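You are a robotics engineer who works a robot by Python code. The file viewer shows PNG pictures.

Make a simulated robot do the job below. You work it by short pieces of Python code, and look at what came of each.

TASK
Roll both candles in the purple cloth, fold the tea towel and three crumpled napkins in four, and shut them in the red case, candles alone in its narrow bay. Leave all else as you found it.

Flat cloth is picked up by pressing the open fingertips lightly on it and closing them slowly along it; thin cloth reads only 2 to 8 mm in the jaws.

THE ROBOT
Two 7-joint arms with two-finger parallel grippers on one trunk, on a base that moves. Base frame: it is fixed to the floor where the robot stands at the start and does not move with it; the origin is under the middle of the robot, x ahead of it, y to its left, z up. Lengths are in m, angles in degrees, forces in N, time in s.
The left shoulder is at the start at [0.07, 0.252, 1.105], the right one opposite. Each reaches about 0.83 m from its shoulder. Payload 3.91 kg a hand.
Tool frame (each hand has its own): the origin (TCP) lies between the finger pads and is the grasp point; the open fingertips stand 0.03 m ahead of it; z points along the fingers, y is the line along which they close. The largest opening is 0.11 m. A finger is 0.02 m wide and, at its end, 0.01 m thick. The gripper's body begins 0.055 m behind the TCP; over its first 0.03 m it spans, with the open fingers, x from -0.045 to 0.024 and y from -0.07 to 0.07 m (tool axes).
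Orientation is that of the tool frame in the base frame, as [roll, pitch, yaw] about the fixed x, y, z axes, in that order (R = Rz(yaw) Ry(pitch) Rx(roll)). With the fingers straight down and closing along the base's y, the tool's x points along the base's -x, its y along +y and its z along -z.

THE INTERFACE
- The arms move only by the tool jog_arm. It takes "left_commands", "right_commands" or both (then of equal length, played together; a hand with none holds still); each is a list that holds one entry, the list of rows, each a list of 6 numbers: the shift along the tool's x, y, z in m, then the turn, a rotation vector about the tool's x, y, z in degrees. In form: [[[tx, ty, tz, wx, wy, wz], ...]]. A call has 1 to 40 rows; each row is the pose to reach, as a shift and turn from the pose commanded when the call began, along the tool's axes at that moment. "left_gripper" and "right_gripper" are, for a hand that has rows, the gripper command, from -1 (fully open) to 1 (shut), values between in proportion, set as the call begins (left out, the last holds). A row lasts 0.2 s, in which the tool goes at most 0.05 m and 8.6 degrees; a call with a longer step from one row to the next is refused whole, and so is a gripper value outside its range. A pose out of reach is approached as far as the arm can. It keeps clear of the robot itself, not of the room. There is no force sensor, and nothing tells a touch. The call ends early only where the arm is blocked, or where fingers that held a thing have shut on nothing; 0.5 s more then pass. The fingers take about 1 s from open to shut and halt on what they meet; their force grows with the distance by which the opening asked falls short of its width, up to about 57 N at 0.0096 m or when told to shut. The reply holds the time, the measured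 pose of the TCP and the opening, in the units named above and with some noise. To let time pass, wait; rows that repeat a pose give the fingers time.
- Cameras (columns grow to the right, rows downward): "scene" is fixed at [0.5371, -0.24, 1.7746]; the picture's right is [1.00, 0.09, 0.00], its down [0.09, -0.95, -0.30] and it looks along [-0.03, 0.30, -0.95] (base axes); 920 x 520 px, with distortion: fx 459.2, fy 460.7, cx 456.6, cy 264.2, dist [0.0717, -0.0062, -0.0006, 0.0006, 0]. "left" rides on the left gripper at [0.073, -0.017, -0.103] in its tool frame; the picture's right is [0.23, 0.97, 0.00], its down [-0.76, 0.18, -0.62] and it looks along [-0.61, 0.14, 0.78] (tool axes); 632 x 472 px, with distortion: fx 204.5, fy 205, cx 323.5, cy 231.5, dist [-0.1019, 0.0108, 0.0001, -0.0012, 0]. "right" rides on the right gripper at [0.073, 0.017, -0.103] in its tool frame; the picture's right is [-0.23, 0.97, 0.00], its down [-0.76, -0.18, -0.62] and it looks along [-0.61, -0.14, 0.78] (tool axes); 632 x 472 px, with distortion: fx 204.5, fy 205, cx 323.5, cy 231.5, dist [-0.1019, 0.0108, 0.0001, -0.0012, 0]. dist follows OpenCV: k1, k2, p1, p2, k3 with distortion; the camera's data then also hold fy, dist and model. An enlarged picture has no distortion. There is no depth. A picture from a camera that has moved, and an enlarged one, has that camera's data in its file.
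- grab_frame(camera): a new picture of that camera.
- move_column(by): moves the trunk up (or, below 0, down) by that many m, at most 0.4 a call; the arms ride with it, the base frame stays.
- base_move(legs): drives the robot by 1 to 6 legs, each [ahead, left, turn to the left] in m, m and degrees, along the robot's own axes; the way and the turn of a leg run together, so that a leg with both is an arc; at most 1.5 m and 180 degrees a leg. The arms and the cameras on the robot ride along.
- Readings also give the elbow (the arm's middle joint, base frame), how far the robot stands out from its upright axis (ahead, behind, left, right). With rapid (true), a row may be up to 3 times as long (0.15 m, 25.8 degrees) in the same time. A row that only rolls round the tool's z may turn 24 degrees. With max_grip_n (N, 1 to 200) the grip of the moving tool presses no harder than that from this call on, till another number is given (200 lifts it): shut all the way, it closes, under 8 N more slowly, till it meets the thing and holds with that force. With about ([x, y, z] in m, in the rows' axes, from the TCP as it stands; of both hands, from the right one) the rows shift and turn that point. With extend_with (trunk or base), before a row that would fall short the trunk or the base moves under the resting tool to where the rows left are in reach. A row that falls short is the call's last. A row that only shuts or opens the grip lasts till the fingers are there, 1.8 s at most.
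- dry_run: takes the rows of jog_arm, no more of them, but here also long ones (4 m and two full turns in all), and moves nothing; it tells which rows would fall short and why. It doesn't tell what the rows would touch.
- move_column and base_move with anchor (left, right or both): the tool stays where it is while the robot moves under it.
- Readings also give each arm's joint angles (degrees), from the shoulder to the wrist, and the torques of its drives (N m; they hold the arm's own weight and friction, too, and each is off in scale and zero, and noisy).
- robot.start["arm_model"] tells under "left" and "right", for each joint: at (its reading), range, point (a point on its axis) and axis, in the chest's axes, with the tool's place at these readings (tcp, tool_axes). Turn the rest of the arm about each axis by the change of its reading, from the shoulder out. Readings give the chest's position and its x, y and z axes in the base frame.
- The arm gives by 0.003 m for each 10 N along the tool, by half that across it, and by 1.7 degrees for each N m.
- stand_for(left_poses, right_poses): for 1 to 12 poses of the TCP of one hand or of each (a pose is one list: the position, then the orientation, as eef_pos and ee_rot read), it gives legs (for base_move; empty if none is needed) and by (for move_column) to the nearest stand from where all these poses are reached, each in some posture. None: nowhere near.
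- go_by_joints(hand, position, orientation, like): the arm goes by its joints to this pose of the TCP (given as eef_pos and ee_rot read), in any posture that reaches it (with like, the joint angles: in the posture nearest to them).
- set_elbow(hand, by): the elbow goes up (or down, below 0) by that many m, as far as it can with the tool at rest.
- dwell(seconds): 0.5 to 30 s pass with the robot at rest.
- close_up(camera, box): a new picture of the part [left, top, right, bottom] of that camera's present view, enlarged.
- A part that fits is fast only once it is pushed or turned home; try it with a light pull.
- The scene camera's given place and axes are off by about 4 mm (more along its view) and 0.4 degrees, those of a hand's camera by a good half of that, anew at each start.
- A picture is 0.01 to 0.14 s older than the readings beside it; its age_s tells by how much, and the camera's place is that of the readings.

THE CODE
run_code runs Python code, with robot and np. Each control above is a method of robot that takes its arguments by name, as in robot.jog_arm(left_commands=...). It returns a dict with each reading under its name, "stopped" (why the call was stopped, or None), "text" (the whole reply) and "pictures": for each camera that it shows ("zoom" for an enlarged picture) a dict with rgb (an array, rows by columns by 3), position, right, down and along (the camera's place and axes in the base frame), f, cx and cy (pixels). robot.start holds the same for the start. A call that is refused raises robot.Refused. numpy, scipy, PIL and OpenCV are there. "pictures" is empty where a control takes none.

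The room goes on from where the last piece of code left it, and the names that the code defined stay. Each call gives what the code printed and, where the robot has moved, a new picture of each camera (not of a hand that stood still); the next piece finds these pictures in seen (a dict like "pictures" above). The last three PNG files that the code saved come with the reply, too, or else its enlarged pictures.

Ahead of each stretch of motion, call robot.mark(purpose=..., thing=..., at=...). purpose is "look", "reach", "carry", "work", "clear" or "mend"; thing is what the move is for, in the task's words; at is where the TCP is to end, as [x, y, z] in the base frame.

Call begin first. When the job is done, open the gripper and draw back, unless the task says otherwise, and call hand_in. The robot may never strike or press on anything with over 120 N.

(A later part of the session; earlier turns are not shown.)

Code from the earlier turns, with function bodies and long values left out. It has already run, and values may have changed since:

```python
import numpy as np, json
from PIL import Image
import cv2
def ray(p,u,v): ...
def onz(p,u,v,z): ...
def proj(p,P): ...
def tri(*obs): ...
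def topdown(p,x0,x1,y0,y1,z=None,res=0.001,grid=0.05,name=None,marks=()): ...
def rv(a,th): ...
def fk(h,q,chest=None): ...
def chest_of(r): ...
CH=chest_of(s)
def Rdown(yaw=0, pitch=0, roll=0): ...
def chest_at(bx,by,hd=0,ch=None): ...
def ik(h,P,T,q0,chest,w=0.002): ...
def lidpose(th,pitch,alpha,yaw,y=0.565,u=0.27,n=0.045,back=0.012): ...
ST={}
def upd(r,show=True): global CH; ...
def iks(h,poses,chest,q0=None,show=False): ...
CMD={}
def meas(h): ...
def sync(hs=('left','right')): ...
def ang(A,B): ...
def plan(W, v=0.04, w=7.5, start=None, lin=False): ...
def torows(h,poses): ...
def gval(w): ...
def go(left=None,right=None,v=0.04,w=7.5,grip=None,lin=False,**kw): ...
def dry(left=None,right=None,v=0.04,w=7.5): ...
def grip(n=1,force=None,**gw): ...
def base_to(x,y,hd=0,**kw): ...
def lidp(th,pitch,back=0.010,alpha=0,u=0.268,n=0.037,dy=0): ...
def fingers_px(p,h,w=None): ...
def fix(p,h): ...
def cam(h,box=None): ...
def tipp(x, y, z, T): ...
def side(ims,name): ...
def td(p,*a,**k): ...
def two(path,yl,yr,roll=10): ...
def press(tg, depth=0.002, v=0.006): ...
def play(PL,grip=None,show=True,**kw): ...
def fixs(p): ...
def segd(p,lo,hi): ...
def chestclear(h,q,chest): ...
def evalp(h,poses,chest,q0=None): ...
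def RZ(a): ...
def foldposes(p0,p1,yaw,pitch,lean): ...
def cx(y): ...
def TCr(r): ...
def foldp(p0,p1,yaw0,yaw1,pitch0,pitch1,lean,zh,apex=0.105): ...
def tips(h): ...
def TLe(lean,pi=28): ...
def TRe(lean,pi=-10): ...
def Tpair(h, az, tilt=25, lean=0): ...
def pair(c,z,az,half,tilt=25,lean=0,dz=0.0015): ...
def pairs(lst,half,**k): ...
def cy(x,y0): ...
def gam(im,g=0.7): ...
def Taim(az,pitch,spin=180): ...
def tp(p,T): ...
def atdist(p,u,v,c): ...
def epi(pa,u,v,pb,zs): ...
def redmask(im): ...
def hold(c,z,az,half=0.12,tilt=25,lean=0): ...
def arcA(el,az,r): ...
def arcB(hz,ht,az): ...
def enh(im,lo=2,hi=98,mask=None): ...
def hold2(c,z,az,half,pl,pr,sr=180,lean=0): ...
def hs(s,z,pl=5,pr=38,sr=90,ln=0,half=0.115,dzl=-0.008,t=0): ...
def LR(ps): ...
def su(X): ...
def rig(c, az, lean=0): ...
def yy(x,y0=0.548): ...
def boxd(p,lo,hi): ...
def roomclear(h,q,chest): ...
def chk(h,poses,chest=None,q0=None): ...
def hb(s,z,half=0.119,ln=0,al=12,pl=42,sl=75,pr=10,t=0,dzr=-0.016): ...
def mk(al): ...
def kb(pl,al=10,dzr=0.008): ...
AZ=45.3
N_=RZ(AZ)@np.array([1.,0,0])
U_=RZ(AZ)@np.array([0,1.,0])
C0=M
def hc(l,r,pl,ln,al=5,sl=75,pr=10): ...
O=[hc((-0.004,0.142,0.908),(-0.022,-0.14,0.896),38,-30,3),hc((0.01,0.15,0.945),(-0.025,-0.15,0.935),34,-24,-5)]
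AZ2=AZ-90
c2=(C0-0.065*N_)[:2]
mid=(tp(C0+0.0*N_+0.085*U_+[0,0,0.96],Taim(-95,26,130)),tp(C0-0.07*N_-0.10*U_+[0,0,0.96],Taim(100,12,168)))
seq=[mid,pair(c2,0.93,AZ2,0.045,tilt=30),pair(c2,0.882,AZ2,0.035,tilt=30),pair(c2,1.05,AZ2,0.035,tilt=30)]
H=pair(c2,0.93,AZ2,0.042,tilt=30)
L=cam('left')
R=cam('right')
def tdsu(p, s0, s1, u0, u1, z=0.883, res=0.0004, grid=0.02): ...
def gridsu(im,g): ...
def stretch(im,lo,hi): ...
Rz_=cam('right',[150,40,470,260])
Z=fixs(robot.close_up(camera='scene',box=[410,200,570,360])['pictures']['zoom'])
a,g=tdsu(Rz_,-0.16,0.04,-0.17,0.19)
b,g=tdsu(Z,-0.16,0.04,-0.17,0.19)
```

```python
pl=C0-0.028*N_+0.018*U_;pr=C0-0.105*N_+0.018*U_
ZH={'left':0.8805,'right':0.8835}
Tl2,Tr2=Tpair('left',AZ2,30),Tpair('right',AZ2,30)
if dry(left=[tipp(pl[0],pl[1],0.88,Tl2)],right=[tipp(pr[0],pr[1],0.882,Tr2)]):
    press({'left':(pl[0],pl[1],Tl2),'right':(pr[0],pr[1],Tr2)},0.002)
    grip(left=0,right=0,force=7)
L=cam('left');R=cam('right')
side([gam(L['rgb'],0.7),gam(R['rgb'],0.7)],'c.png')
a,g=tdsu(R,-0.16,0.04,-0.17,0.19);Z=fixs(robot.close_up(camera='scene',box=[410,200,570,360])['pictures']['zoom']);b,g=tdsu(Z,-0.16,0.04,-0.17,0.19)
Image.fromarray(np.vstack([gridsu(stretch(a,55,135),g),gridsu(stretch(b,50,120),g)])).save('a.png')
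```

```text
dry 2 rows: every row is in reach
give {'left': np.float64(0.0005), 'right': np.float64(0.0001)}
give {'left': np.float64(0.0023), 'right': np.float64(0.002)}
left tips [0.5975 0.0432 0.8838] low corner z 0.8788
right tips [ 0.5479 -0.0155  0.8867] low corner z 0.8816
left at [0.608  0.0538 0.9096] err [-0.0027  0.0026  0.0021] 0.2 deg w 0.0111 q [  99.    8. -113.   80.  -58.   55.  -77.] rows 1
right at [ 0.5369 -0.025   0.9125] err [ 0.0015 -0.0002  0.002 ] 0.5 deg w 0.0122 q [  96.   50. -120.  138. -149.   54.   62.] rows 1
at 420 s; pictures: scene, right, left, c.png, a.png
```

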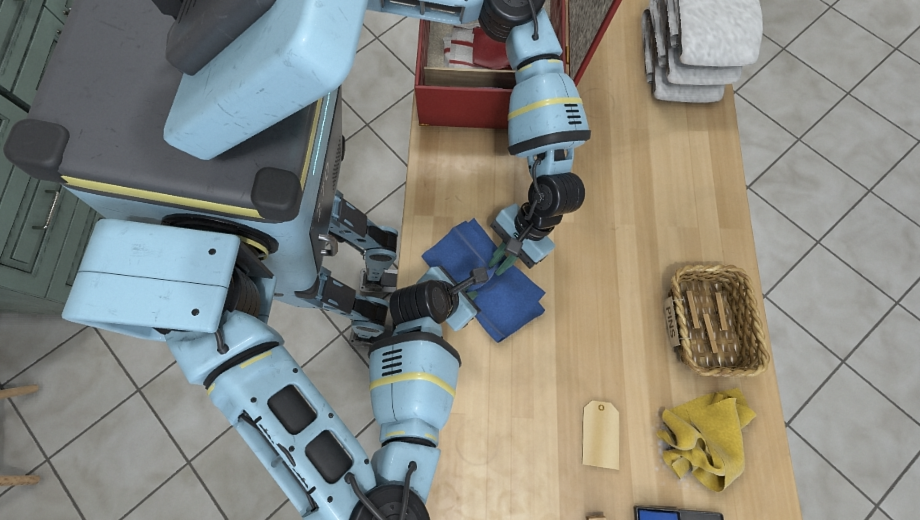

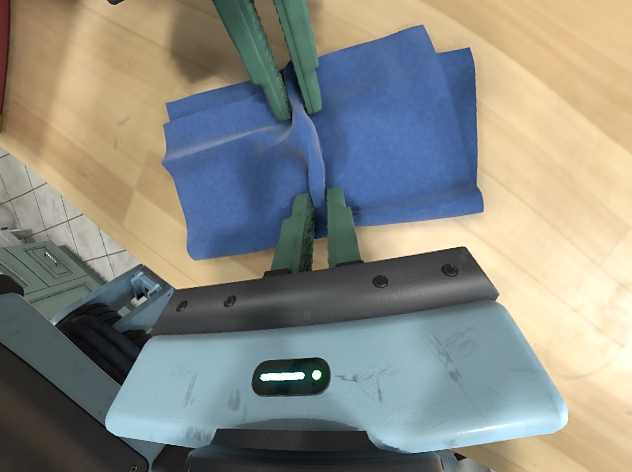

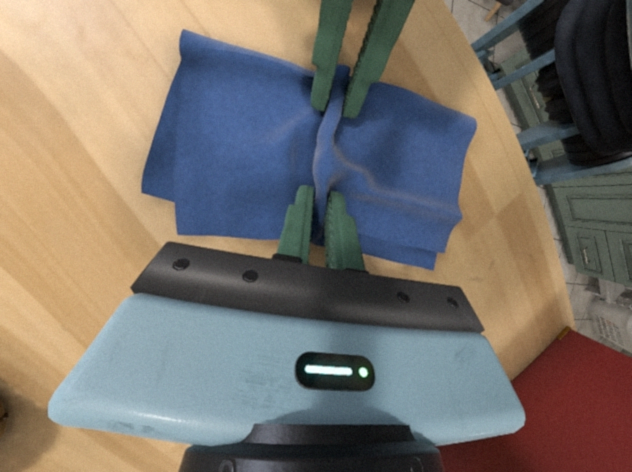

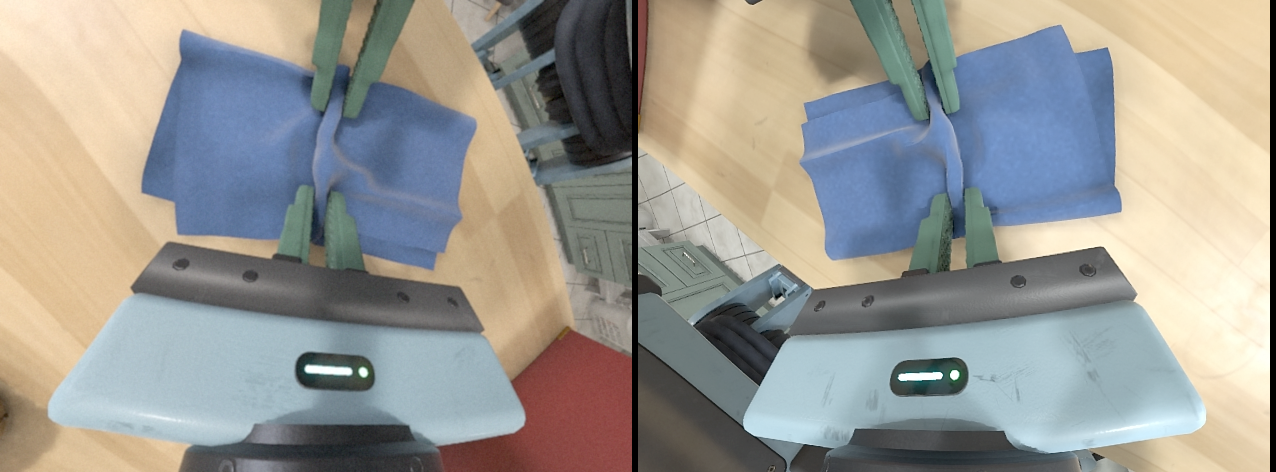

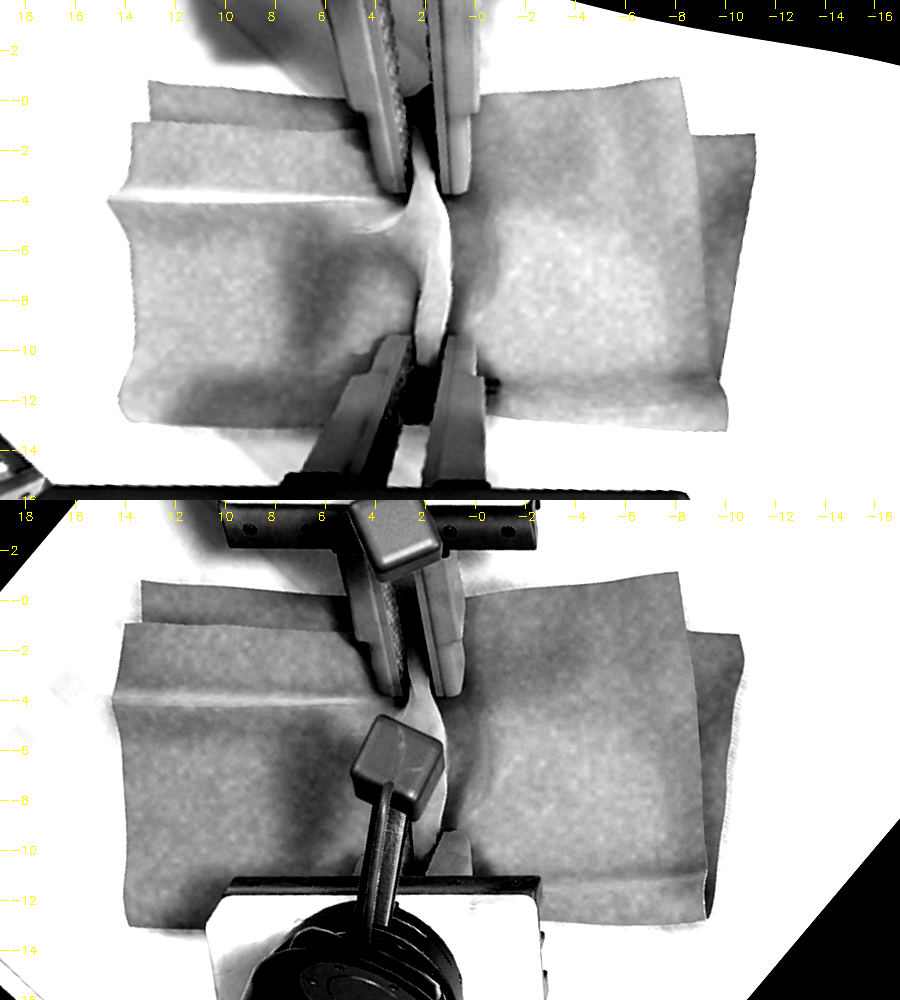

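```python
grip(left=0,right=0,force=7)
if min(ST['left_width'],ST['right_width'])>0.001 and max(ST['left_width'],ST['right_width'])<0.007:
    tl,tr=[CMD[h][0]+0.03*CMD[h][1][:,2] for h in ('left','right')]
    CM=(tl+tr)/2;REL={h:(CMD[h][0]-CM,CMD[h][1]) for h in ('left','right')};AZR=AZ2
    W=[rig((CM[0]+0.006,CM[1]+0.006,0.95),AZ2),rig((CM[0]+0.02,CM[1]+0.02,1.03),AZ2+4),rig((0.61,0.09,1.11),-22),rig((0.61,0.16,1.175),2)]
    robot.mark(purpose='work',thing='blue napkin, second fold',at=W[-1][0][0].round(3).tolist())
    if dry(**LR(W)): go(**LR(W),v=[0.02,0.03,0.03,0.03],w=6,grip={'left':0,'right':0},max_grip_n=40)
Lz=cam('left',[225,70,425,260]);Rz_=cam('right',[220,70,420,260])
side([gam(Lz['rgb'],0.55),gam(Rz_['rgb'],0.55)],'a.png')
```

```text
left at [0.608  0.0538 0.9096] err [-0.0027  0.0026  0.0021] 0.2 deg w 0.0111 q [  99.    8. -113.   80.  -58.   55.  -77.] rows 1
right at [ 0.5369 -0.0251  0.9125] err [ 0.0015 -0.0003  0.002 ] 0.5 deg w 0.0122 q [  96.   50. -120.  138. -149.   54.   63.] rows 1
at 420 s; pictures: scene, a.png
```

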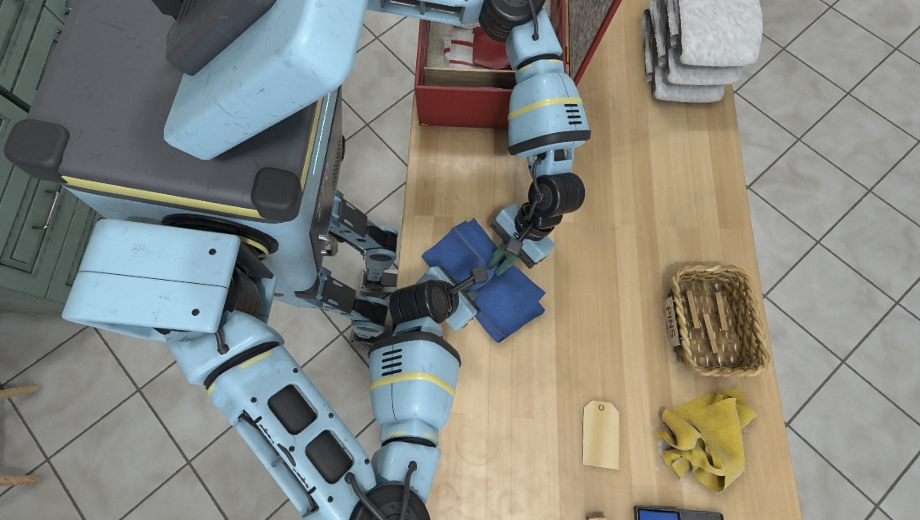

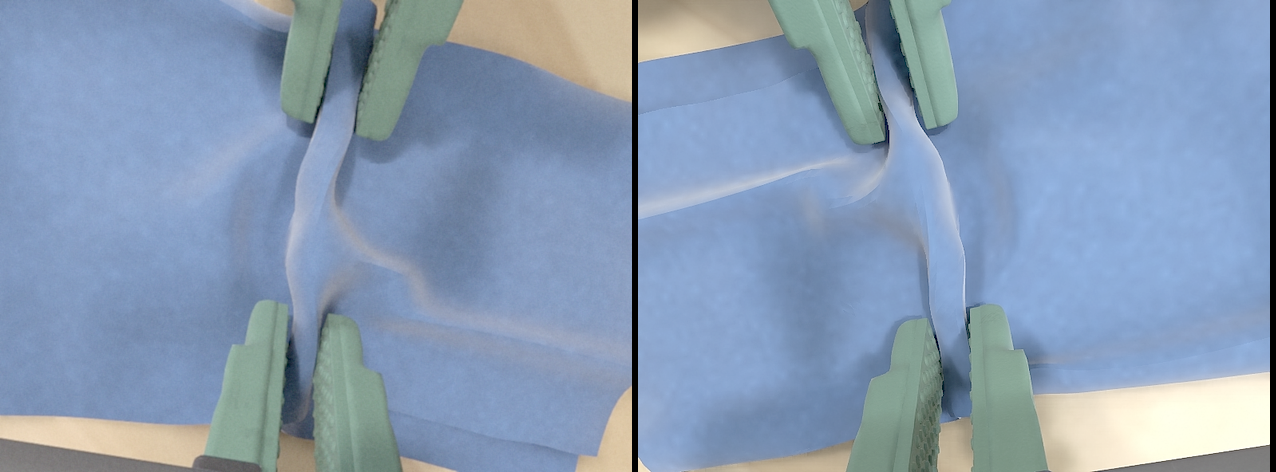

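```python
grip(left=0,right=0,force=40)
Lz0=cam('left',[225,70,425,260]);Rz0=cam('right',[220,70,420,260])
if min(ST['left_width'],ST['right_width'])>0.001:
    tl,tr=[CMD[h][0]+0.03*CMD[h][1][:,2] for h in ('left','right')]
    CM=(tl+tr)/2;REL={h:(CMD[h][0]-CM,CMD[h][1]) for h in ('left','right')};AZR=AZ2
    W=[rig((CM[0]+0.006,CM[1]+0.006,0.95),AZ2),rig((CM[0]+0.02,CM[1]+0.02,1.03),AZ2+4),rig((0.61,0.09,1.11),-22),rig((0.61,0.16,1.175),2)]
    robot.mark(purpose='work',thing='blue napkin, second fold',at=W[-1][0][0].round(3).tolist())
    if dry(**LR(W)): go(**LR(W),v=[0.02,0.03,0.03,0.03],w=6,grip={'left':0,'right':0},max_grip_n=40)
Lz=cam('left',[225,70,425,260]);Rz_=cam('right',[220,70,420,260])
side([gam(Lz0['rgb'],0.55),gam(Rz0['rgb'],0.55)],'b.png')
side([gam(Lz['rgb'],0.55),gam(Rz_['rgb'],0.55)],'a.png')
```

```text
left at [0.608  0.0542 0.9095] err [-0.0027  0.003   0.002 ] 0.4 deg w 0.0081 q [  99.    8. -113.   80.  -58.   56.  -77.] rows 1
right at [ 0.5376 -0.0256  0.9135] err [ 0.0022 -0.0008  0.003 ] 0.8 deg w 0.0081 q [  96.   50. -120.  138. -149.   53.   62.] rows 1
dry 11 rows: every row is in reach
left at [0.6061 0.214  1.2001] err [-0.002   0.0005  0.0006] 0.5 deg w 0.0022 q [ 140.   44. -111.  115.  -51.   58.  -27.] rows 15
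right at [0.6127 0.106  1.2011] err [ 0.0008 -0.0005 -0.0014] 0.4 deg w 0.0024 q [124.  30. -93. 107. -62.  63. -17.] rows 15
at 425 s; pictures: scene, right, left, b.png, a.png
```

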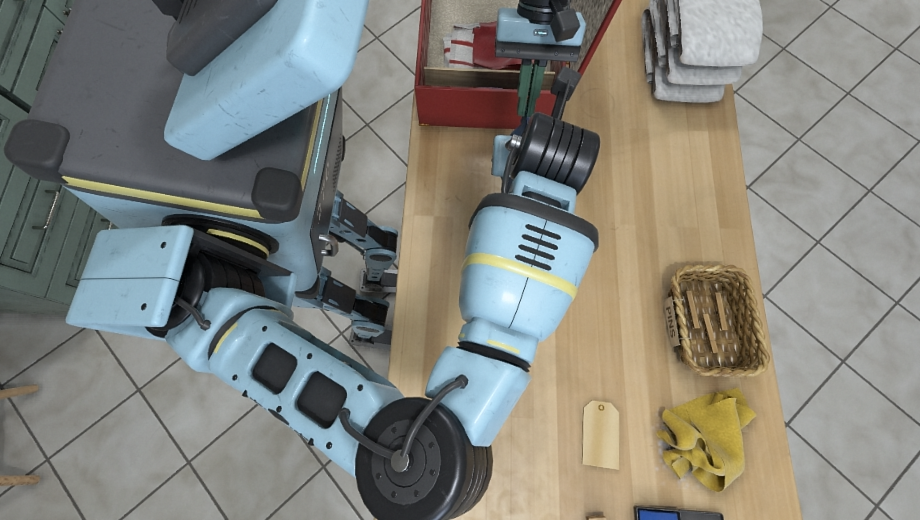

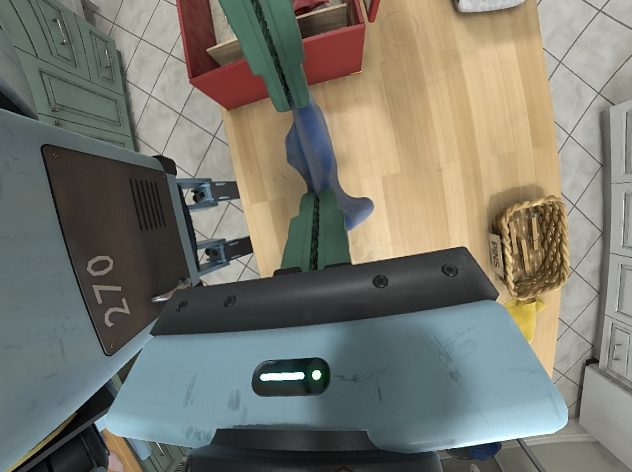

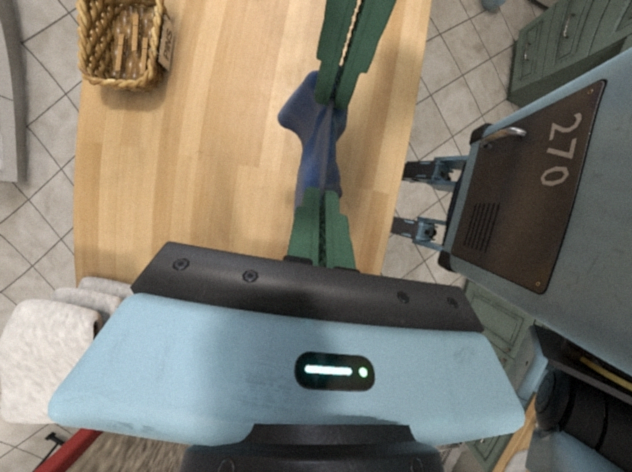

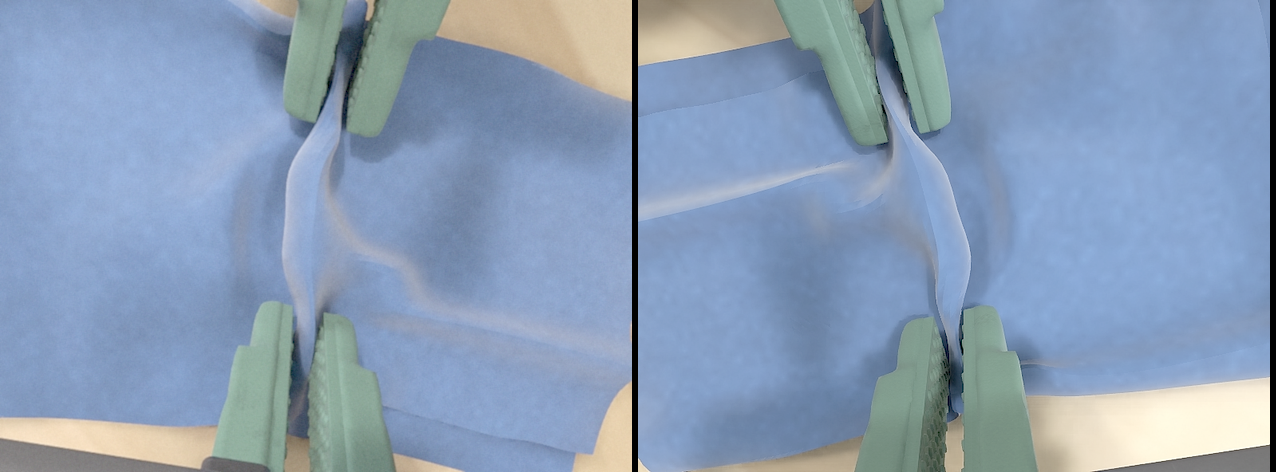

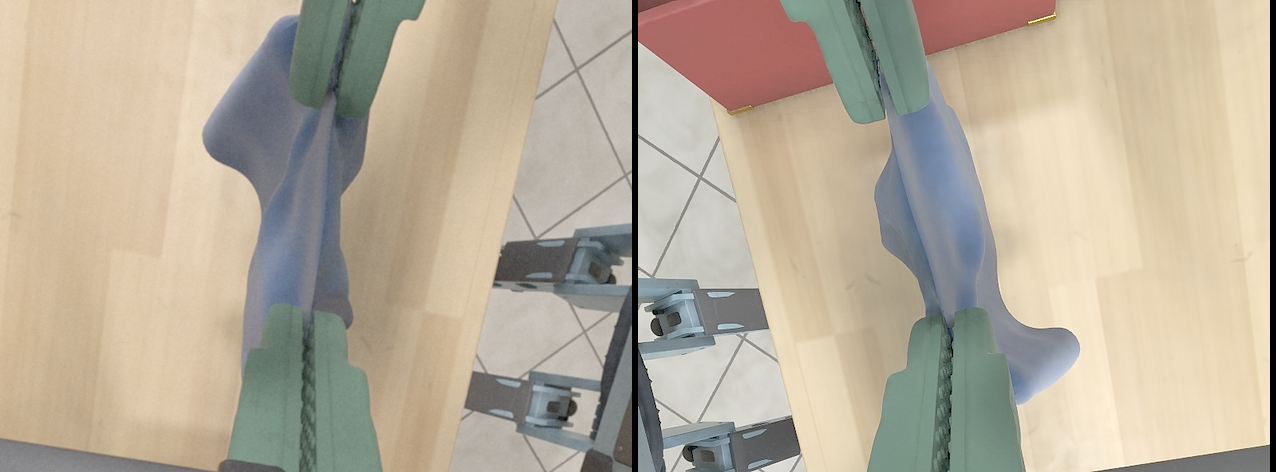

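```python
c=(tips('left')+tips('right'))/2
X,e=tri((Lz,204,137),(Rz_,441,348));print('flute',(X-c).round(3),e)
X,e=tri((Lz,352,312),(Rz_,238,190));print('near',(X-c).round(3),e)
robot.mark(purpose='carry',thing='blue napkin',at=[0.485,0.60,0.95])
base_to(0.14,0.45)
print((tips('left')+tips('right'))/2)
Lz=cam('left',[200,100,420,265]);Rz_=cam('right',[230,60,450,225])
Z=fixs(robot.close_up(camera='scene',box=[455,0,585,90])['pictures']['zoom'])
side([gam(Lz['rgb'],0.6),gam(Rz_['rgb'],0.7)],'a.png');Image.fromarray(gam(Z['rgb'],0.7)).save('b.png')
```

```text
flute [ 0.059 -0.055 -0.129] [0.0013, 0.0013]
near [-0.024  0.024 -0.039] [0.0008, 0.0008]
t 428.9 stopped None base [0.1354, 0.453, -0.3] chest [0.1418, 0.4497, 1.2405] bow 13.3
  left [0.5339, 0.552, 1.2006] [179.5, -29.8, -87.9] w 0.0022 q [139.4, 44.3, -110.6, 114.9, -51.1, 58.2, -27.5]
  right [0.5398, 0.4441, 1.2011] [179.7, -30.1, 92.1] w 0.0024 q [124.1, 29.8, -92.5, 106.6, -62.2, 63.4, -17.2]
[0.5368 0.4981 1.1749]
at 430 s; pictures: scene, right, left, a.png, b.png
```

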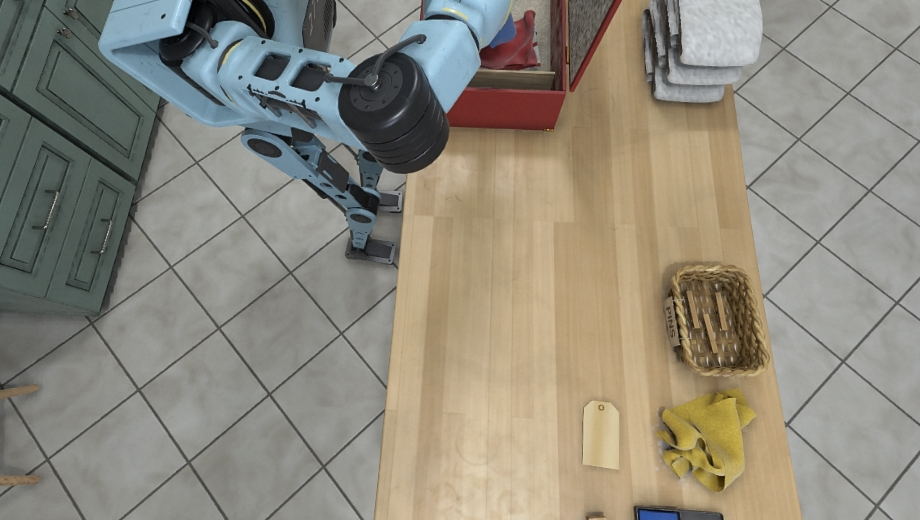

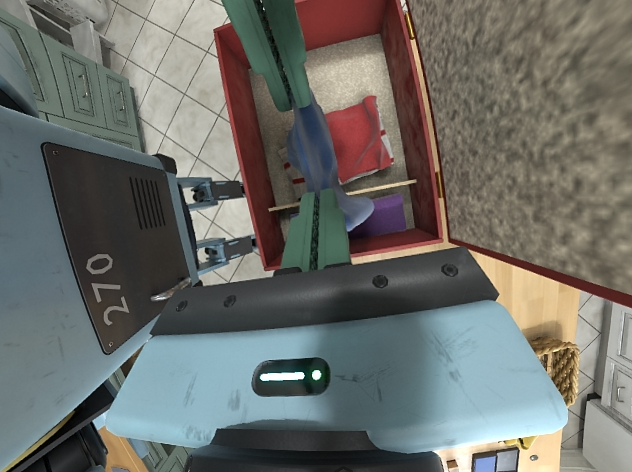

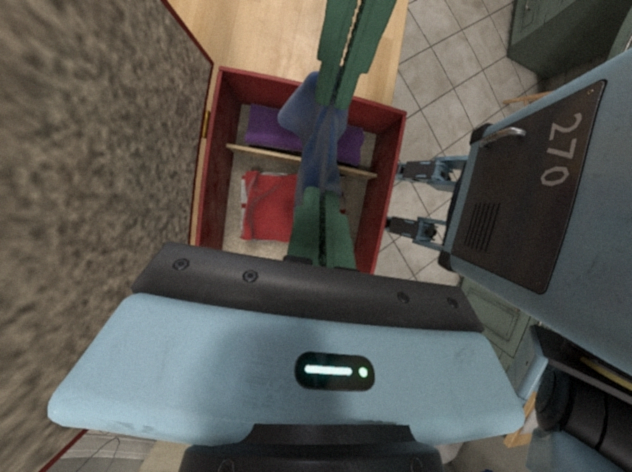

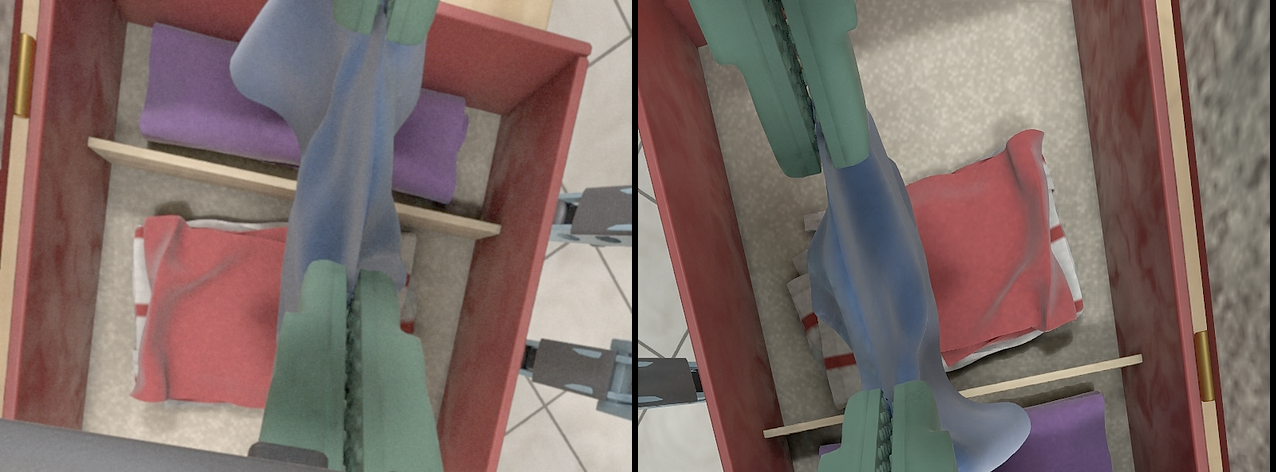

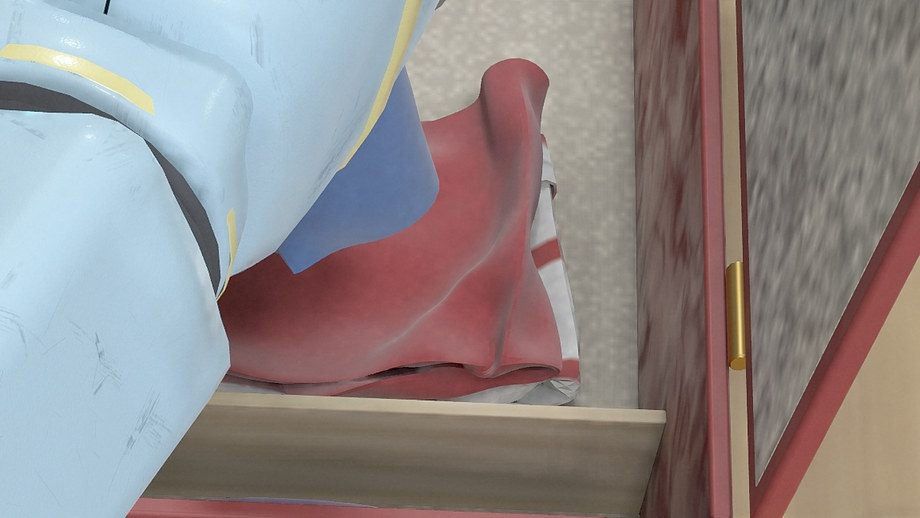

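```python
print('roll',tri((Lz,145,398),(Rz_,390,131),(Z,515,60)))
print('right far corner',tri((Lz,146,219),(Rz_,436,318),(Z,562,368)))
print('wrinkle end',tri((Lz,186,226),(Rz_,398,325),(Z,492,376)))
c=(tips('left')+tips('right'))/2
X,e=tri((Lz,232,68),(Rz_,391,425),(Z,437,195));print('flute',(X-c).round(3),e)
o,d=ray(Z,296,274)
for z in (1.06,1.045,1.03): print((o+d*(z-o[2])/d[2]-c).round(3))
def yy(x,y0=0.565): return y0+(x-0.55)*np.tan(np.radians(2.5))
A1=[rig((0.585,0.55,1.15),2.5,8),rig((0.615,yy(0.615),1.085),2.5,14),rig((0.628,yy(0.628),1.04),2.5,14)]
A2=[rig((0.585,yy(0.585),1.02),2.5,8),rig((0.535,yy(0.535),1.0),2.5,0)]
A3=[rig((0.495,yy(0.495),0.962),2.5,-12),rig((0.472,yy(0.472),0.922),2.5,-22)]
print(chk('left',[p[0] for p in A1+A2+A3]),chk('right',[p[1] for p in A1+A2+A3]))
dry(**LR(A1+A2+A3))
def handpts(P,T,w=0.0):
    # corners of the gripper's body and camera, for clearance checks
    pts=[P+T@np.array([x,y,z]) for x in (-0.045,0.024) for y in (-0.066,0.066) for z in (-0.055,-0.088)]
    pts+=[P+T@np.array([x,y,z]) for x in (-0.045,0.045) for y in (-0.045,0.045) for z in (-0.10,-0.16,-0.22)]
    return np.array(pts)
for p in A1+A2+A3:
    a=np.vstack([handpts(*p[0]),handpts(*p[1])]);lo=a[a[:,2]<1.005]
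    print('x',a[:,0].min().round(3),a[:,0].max().round(3),'below rim:',(lo.min(0).round(3),lo.max(0).round(3)) if len(lo) else None)
```

```text
roll (array([0.6303, 0.6362, 0.9373]), [0.0005, 0.0021, 0.002])
right far corner (array([0.6553, 0.5137, 0.913 ]), [0.0018, 0.0018, 0.0002])
wrinkle end (array([0.6287, 0.5127, 0.9077]), [0.0019, 0.0026, 0.0007])
flute [ 0.056 -0.05  -0.114] [0.0025, 0.0028, 0.0007]
[ 0.013 -0.084 -0.115]
[ 0.013 -0.07  -0.13 ]
[ 0.013 -0.056 -0.145]
({'case': -0.048, 'lid': 0.043, 'table': 0.076}, array([ 110.,   51., -124.,  114.,  -56.,   48.,  -42.]), array([0.39, 0.94, 1.25])) ({'case': -0.045, 'lid': 0.035, 'table': 0.079}, array([  96.,   17., -105.,   98.,  -68.,   51.,  -19.]), array([0.48, 0.13, 1.19]))
dry 11 rows: every row is in reach
x 0.501 0.648 below rim: None
x 0.509 0.671 below rim: None
x 0.522 0.684 below rim: None
x 0.501 0.648 below rim: None
x 0.463 0.607 below rim: None
x 0.436 0.594 below rim: (array([0.565, 0.446, 0.997]), array([0.576, 0.686, 1.   ]))
x 0.424 0.609 below rim: (array([0.424, 0.423, 0.943]), array([0.58 , 0.707, 1.005]))
at 430 s; pictures: scene
```

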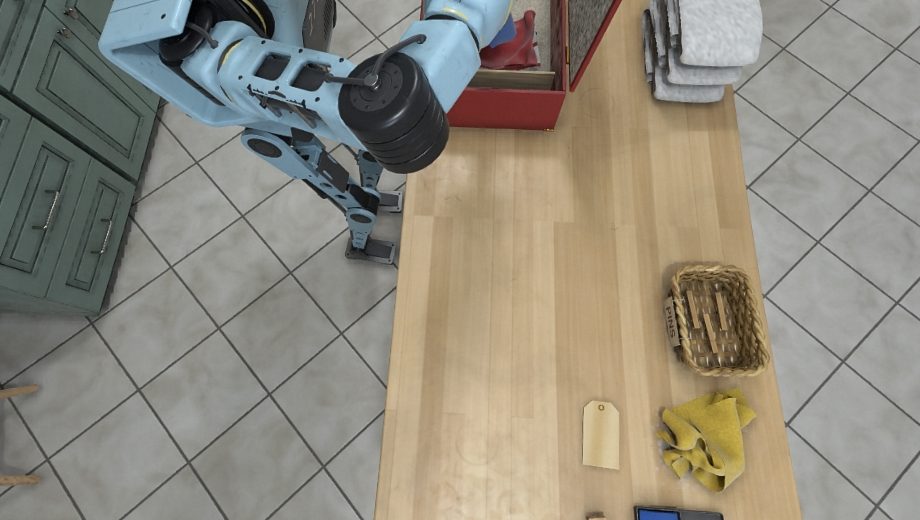

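```python
def yy(x,y0=0.57): return y0+(x-0.55)*np.tan(np.radians(2.5))
A1=[rig((0.585,0.55,1.15),2.5,8),rig((0.615,yy(0.615),1.085),2.5,14),rig((0.628,yy(0.628),1.033),2.5,14)]
A2=[rig((0.585,yy(0.585),1.015),2.5,8),rig((0.535,yy(0.535),0.996),2.5,0)]
if dry(**LR(A1+A2)):
    go(**LR(A1),v=0.03,max_grip_n=40,show=False)
    go(**LR(A2),v=0.02,max_grip_n=40)
Lz=cam('left',[195,50,445,270]);Rz_=cam('right',[200,50,450,270])
side([gam(Lz['rgb'],0.6),gam(Rz_['rgb'],0.6)],'a.png')
```

```text
dry 9 rows: every row is in reach
left at [0.5327 0.6227 1.0202] err [ 0.     -0.0001 -0.0003] 0.1 deg w 0.0019 q [ 123.   55. -123.  120.  -71.   43.  -35.] rows 6
right at [0.5371 0.5168 1.0237] err [-0.0002  0.0009  0.0002] 0.3 deg w 0.0024 q [ 109.   17. -105.  103.  -82.   46.  -10.] rows 6
at 434 s; pictures: scene, right, left, a.png
```

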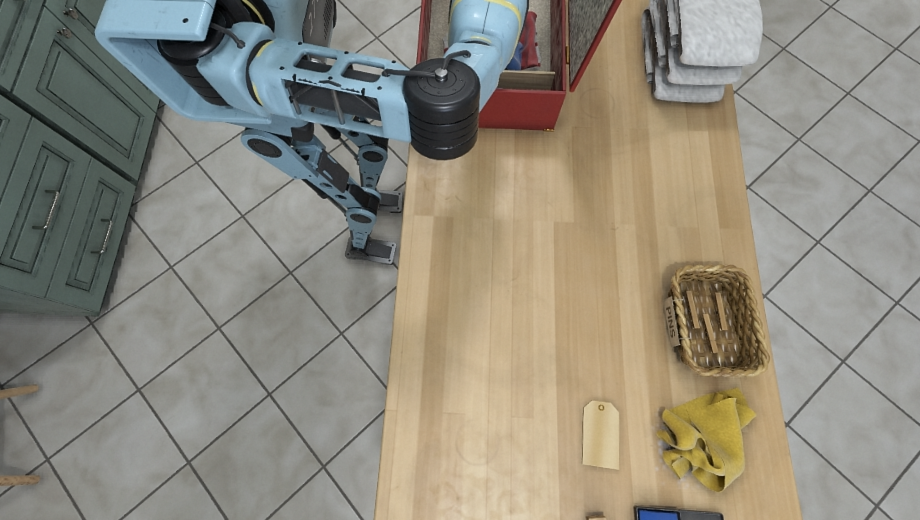

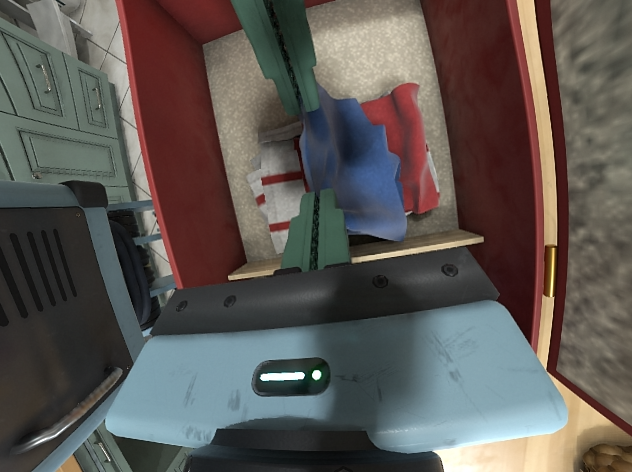

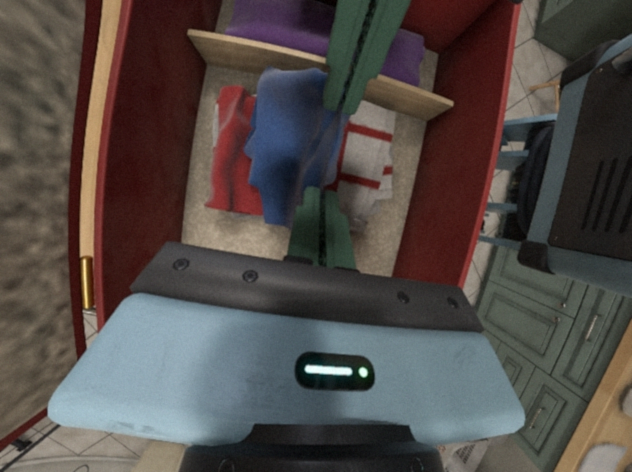

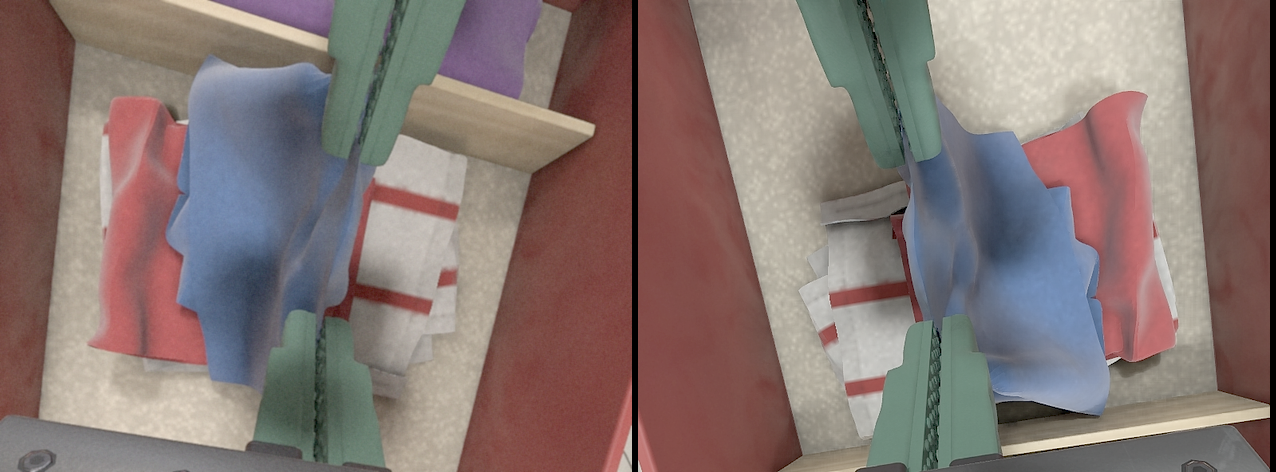

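```python
def yy(x,y0=0.585): return y0+(x-0.55)*np.tan(np.radians(2.5))
A3=[rig((0.50,yy(0.50)-0.004,0.964),2.5,-12),rig((0.48,yy(0.48),0.923),2.5,-25)]
A4=[rig((0.472,yy(0.472),0.928),2.5,-27),rig((0.474,yy(0.474),0.965),2.5,-22),rig((0.50,yy(0.50),1.04),2.5,-10)]
for p in A3+A4:
    a=np.vstack([handpts(*p[0]),handpts(*p[1])]);lo=a[a[:,2]<1.005]
    print('below rim:',(lo.min(0).round(3),lo.max(0).round(3)) if len(lo) else None)
if dry(**LR(A3+A4)):
    go(**LR(A3),v=0.018,max_grip_n=40)
    Rz0=cam('right',[200,50,520,280])
    robot.mark(purpose='clear',thing='blue napkin',at=A4[-1][0][0].round(3).tolist())
    grip(left=0.018,right=0.018,force=200)
    go(**LR(A4),v=[0.01,0.025,0.04])
Lz=cam('left',[195,50,445,270]);Rz_=cam('right',[200,50,450,270])
side([gam(Lz['rgb'],0.6),gam(Rz_['rgb'],0.6)],'a.png');Image.fromarray(gam(Rz0['rgb'],0.6)).save('b.png')
```

```text
below rim: (array([0.57 , 0.462, 0.999]), array([0.581, 0.702, 1.002]))
below rim: (array([0.436, 0.443, 0.94 ]), array([0.592, 0.728, 1.   ]))
below rim: (array([0.431, 0.443, 0.942]), array([0.587, 0.727, 1.005]))
below rim: (array([0.548, 0.465, 0.986]), array([0.56 , 0.705, 0.989]))
below rim: None
dry 8 rows: every row is in reach
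left at [0.4875 0.6353 0.945 ] err [-0.0005 -0.0005 -0.0002] 0.2 deg w 0.0022 q [ 110.   52. -124.  110.  -52.   52.  -47.] rows 6
right at [0.4939 0.5297 0.9483] err [-0.      0.0007  0.0004] 0.1 deg w 0.0024 q [  94.   13. -103.   91.  -64.   54.  -22.] rows 6
left at [0.4875 0.6353 0.945 ] err [-0.0005 -0.0005 -0.0002] 0.3 deg w 0.0181 q [ 110.   52. -124.  110.  -52.   52.  -47.] rows 1
right at [0.494  0.5297 0.9483] err [0.0001 0.0007 0.0004] 0.1 deg w 0.0184 q [  95.   13. -103.   91.  -64.   54.  -22.] rows 1
left at [0.5013 0.6362 1.0635] err [-0.0006 -0.0003 -0.0006] 0.2 deg w 0.0181 q [ 127.   59. -120.  122.  -58.   55.  -37.] rows 5
right at [0.507  0.5306 1.0673] err [-0.0001  0.001   0.0002] 0.3 deg w 0.0184 q [110.  16. -99. 102. -70.  54. -11.] rows 5
at 443 s; pictures: scene, right, left, a.png, b.png
```

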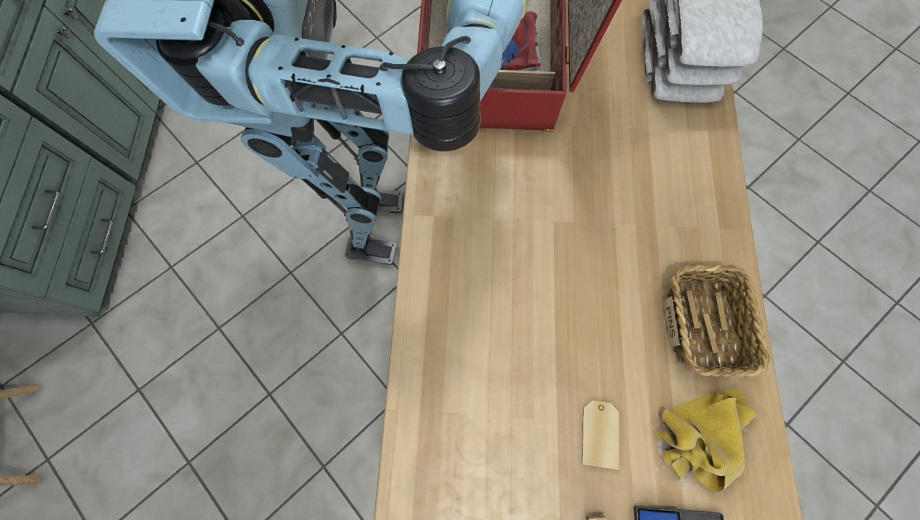

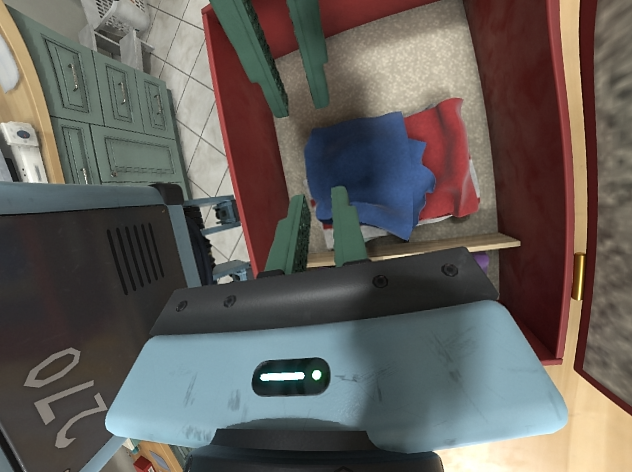

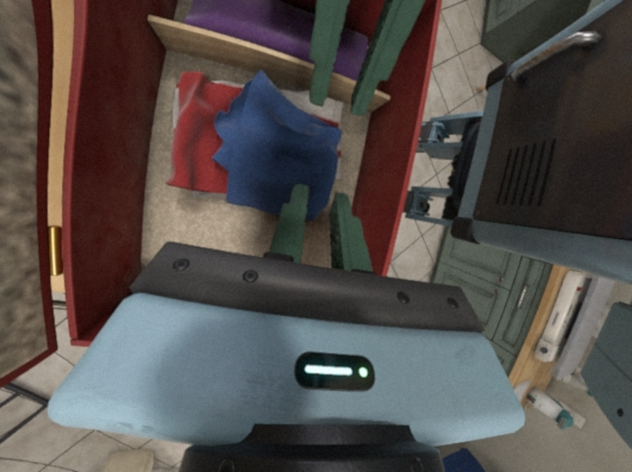

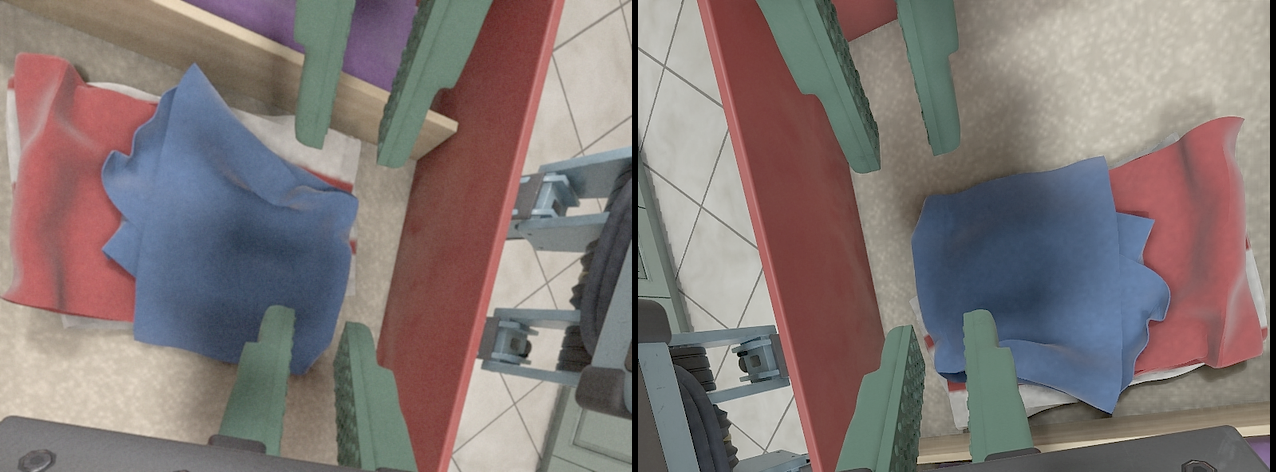

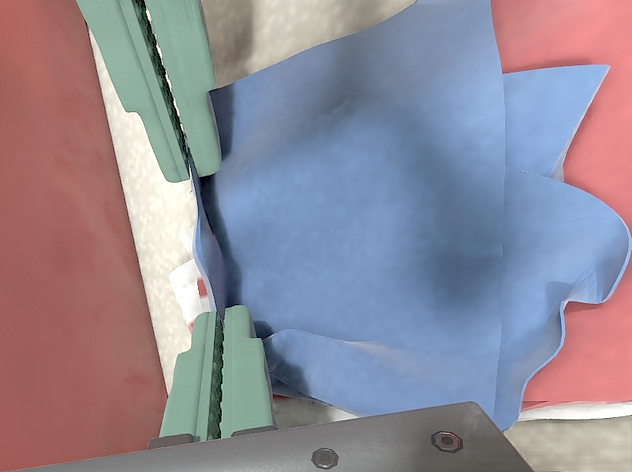

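```python
Rz_=cam('right',[290,90,490,250]);Lz=cam('left',[160,60,350,230])
side([gam(Lz['rgb'],0.55),gam(Rz_['rgb'],0.6)],'a.png')
side([gam(td(Lz,0.43,0.69,0.46,0.70,z=0.92,res=0.0004),0.55),gam(td(Rz_,0.43,0.69,0.46,0.70,z=0.92,res=0.0004),0.6)],'b.png')
Z=fixs(robot.close_up(camera='scene',box=[470,5,560,80])['pictures']['zoom']);Image.fromarray(gam(Z['rgb'],0.7)).save('c.png')
```

```text
at 443 s; pictures: a.png, b.png, c.png
```

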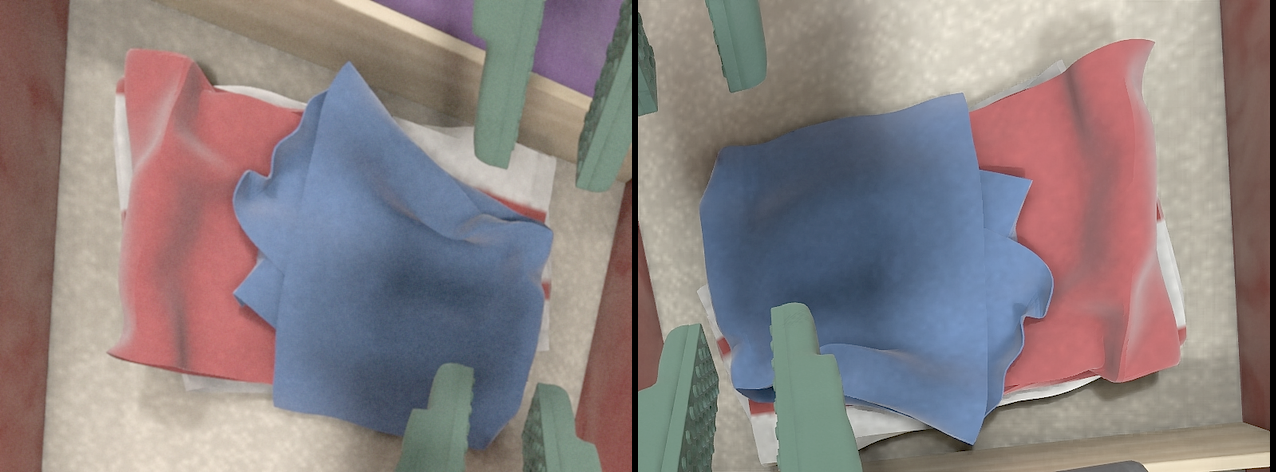

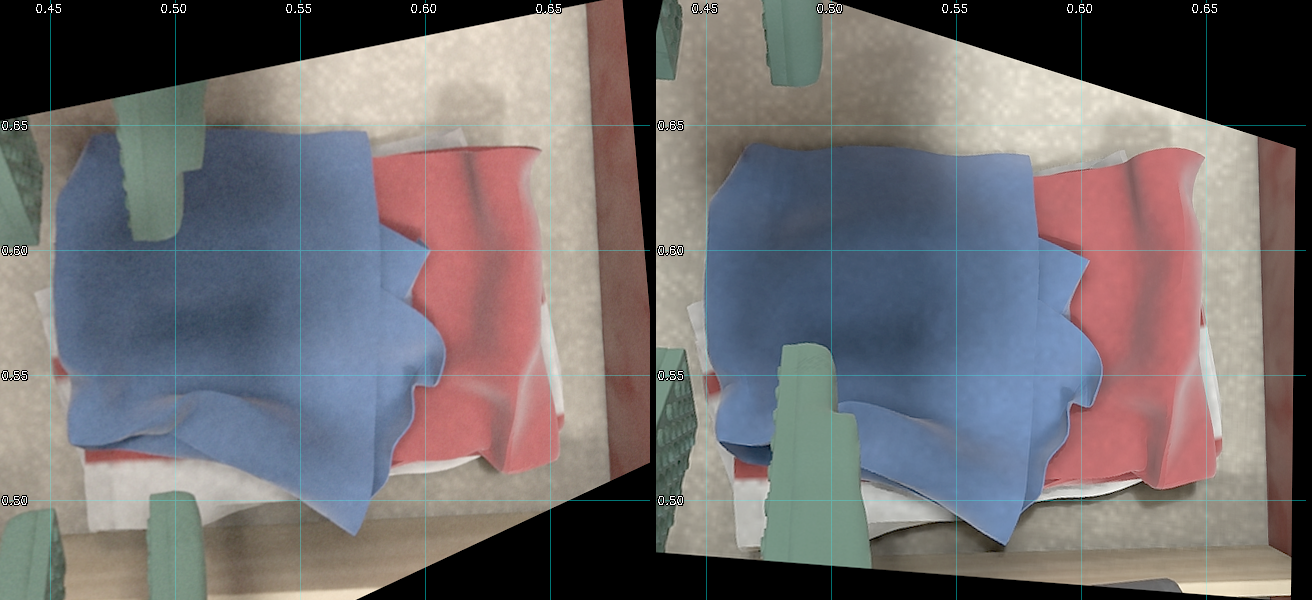

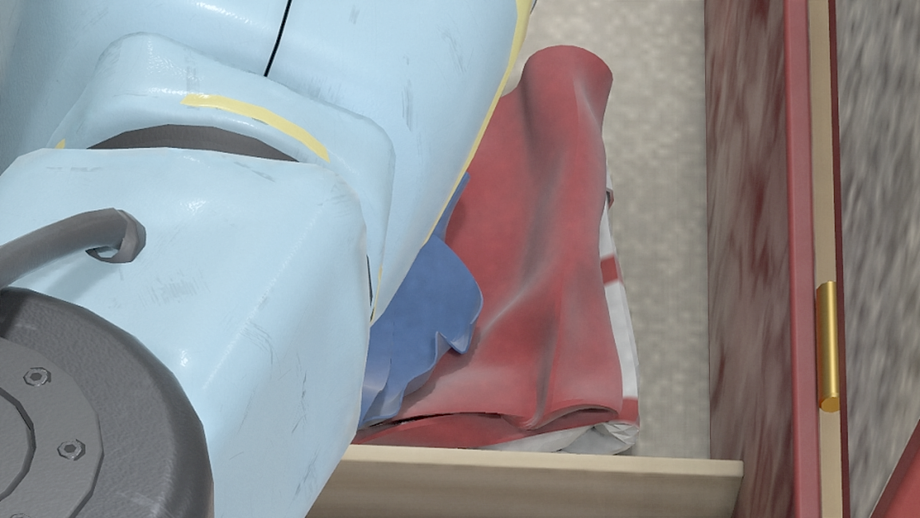

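```python
print('D',tri((Lz,274,406),(Rz_,325,93)),'right corner',tri((Lz,349,62),(Rz_,334,445)))
Tr=Tpair('right',2.5,22)
WL=[tp((0.51,0.66,1.08),Taim(-88,32)),tp((0.53,0.70,1.12),Taim(-85,35))]
WR=[tp((0.525,0.57,1.0),Tpair('right',2.5,26,-4)),tipp(0.545,0.612,0.935,Tr)]
robot.mark(purpose='mend',thing='blue napkin, take it out to refold',at=tipp(0.545,0.612,0.905,Tr)[0].round(3).tolist())
def handgap(a,b):
    def pts(P,T): return np.vstack([handpts(P,T),[P+T@np.array([0.073,0,-0.103])],[P+0.03*T[:,2]],[P-0.02*T[:,2]]])
    A,B=pts(*a),pts(*b);return np.linalg.norm(A[:,None]-B[None],axis=2).min().round(3)
PL=plan(dict(left=WL,right=WR));print([handgap(a,b) for a,b in zip(PL['left'],PL['right'])])
dry(left=WL,right=WR)
```

```text
D (array([0.5829, 0.6513, 0.8796]), [0.0011, 0.0011]) right corner (array([0.5719, 0.4784, 0.9052]), [0.0014, 0.0014])
[np.float64(0.101), np.float64(0.095), np.float64(0.078), np.float64(0.078)]
dry 4 rows: every row is in reach
at 443 s; pictures: scene
```

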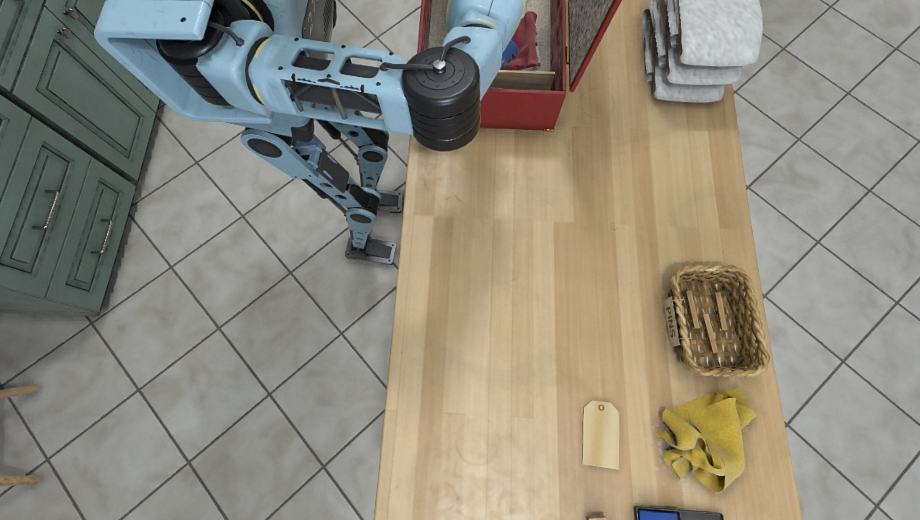

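```python
WL=[tp((0.51,0.67,1.085),Taim(-88,32)),tp((0.52,0.73,1.13),Taim(-85,35))]
go(left=WL,right=WR,v=0.035,grip={'right':0.042},max_grip_n=200)
go(right=[tipp(0.545,0.612,0.903,Tr)],v=0.012)
Rz_=cam('right',[220,90,440,255])
Lz=cam('left',[230,100,410,235])
side([gam(Lz['rgb'],0.55),gam(Rz_['rgb'],0.6)],'a.png')
```

```text
left at [0.5179 0.7469 1.1545] err [-0.0006 -0.0002 -0.0001] 0.2 deg w 0.0181 q [ 136.   78. -113.  117.  -54.   72.  -50.] rows 5
right at [0.5456 0.6015 0.9664] err [ 0.0001  0.0007 -0.0002] 0.1 deg w 0.0424 q [ 106.   -3. -109.   83.  -81.   50.  -10.] rows 5
right at [0.5456 0.6016 0.935 ] err [0.0001 0.0008 0.0004] 0.1 deg w 0.0424 q [ 102.   -4. -111.   81.  -83.   48.  -11.] rows 4
at 445 s; pictures: scene, right, left, a.png
```

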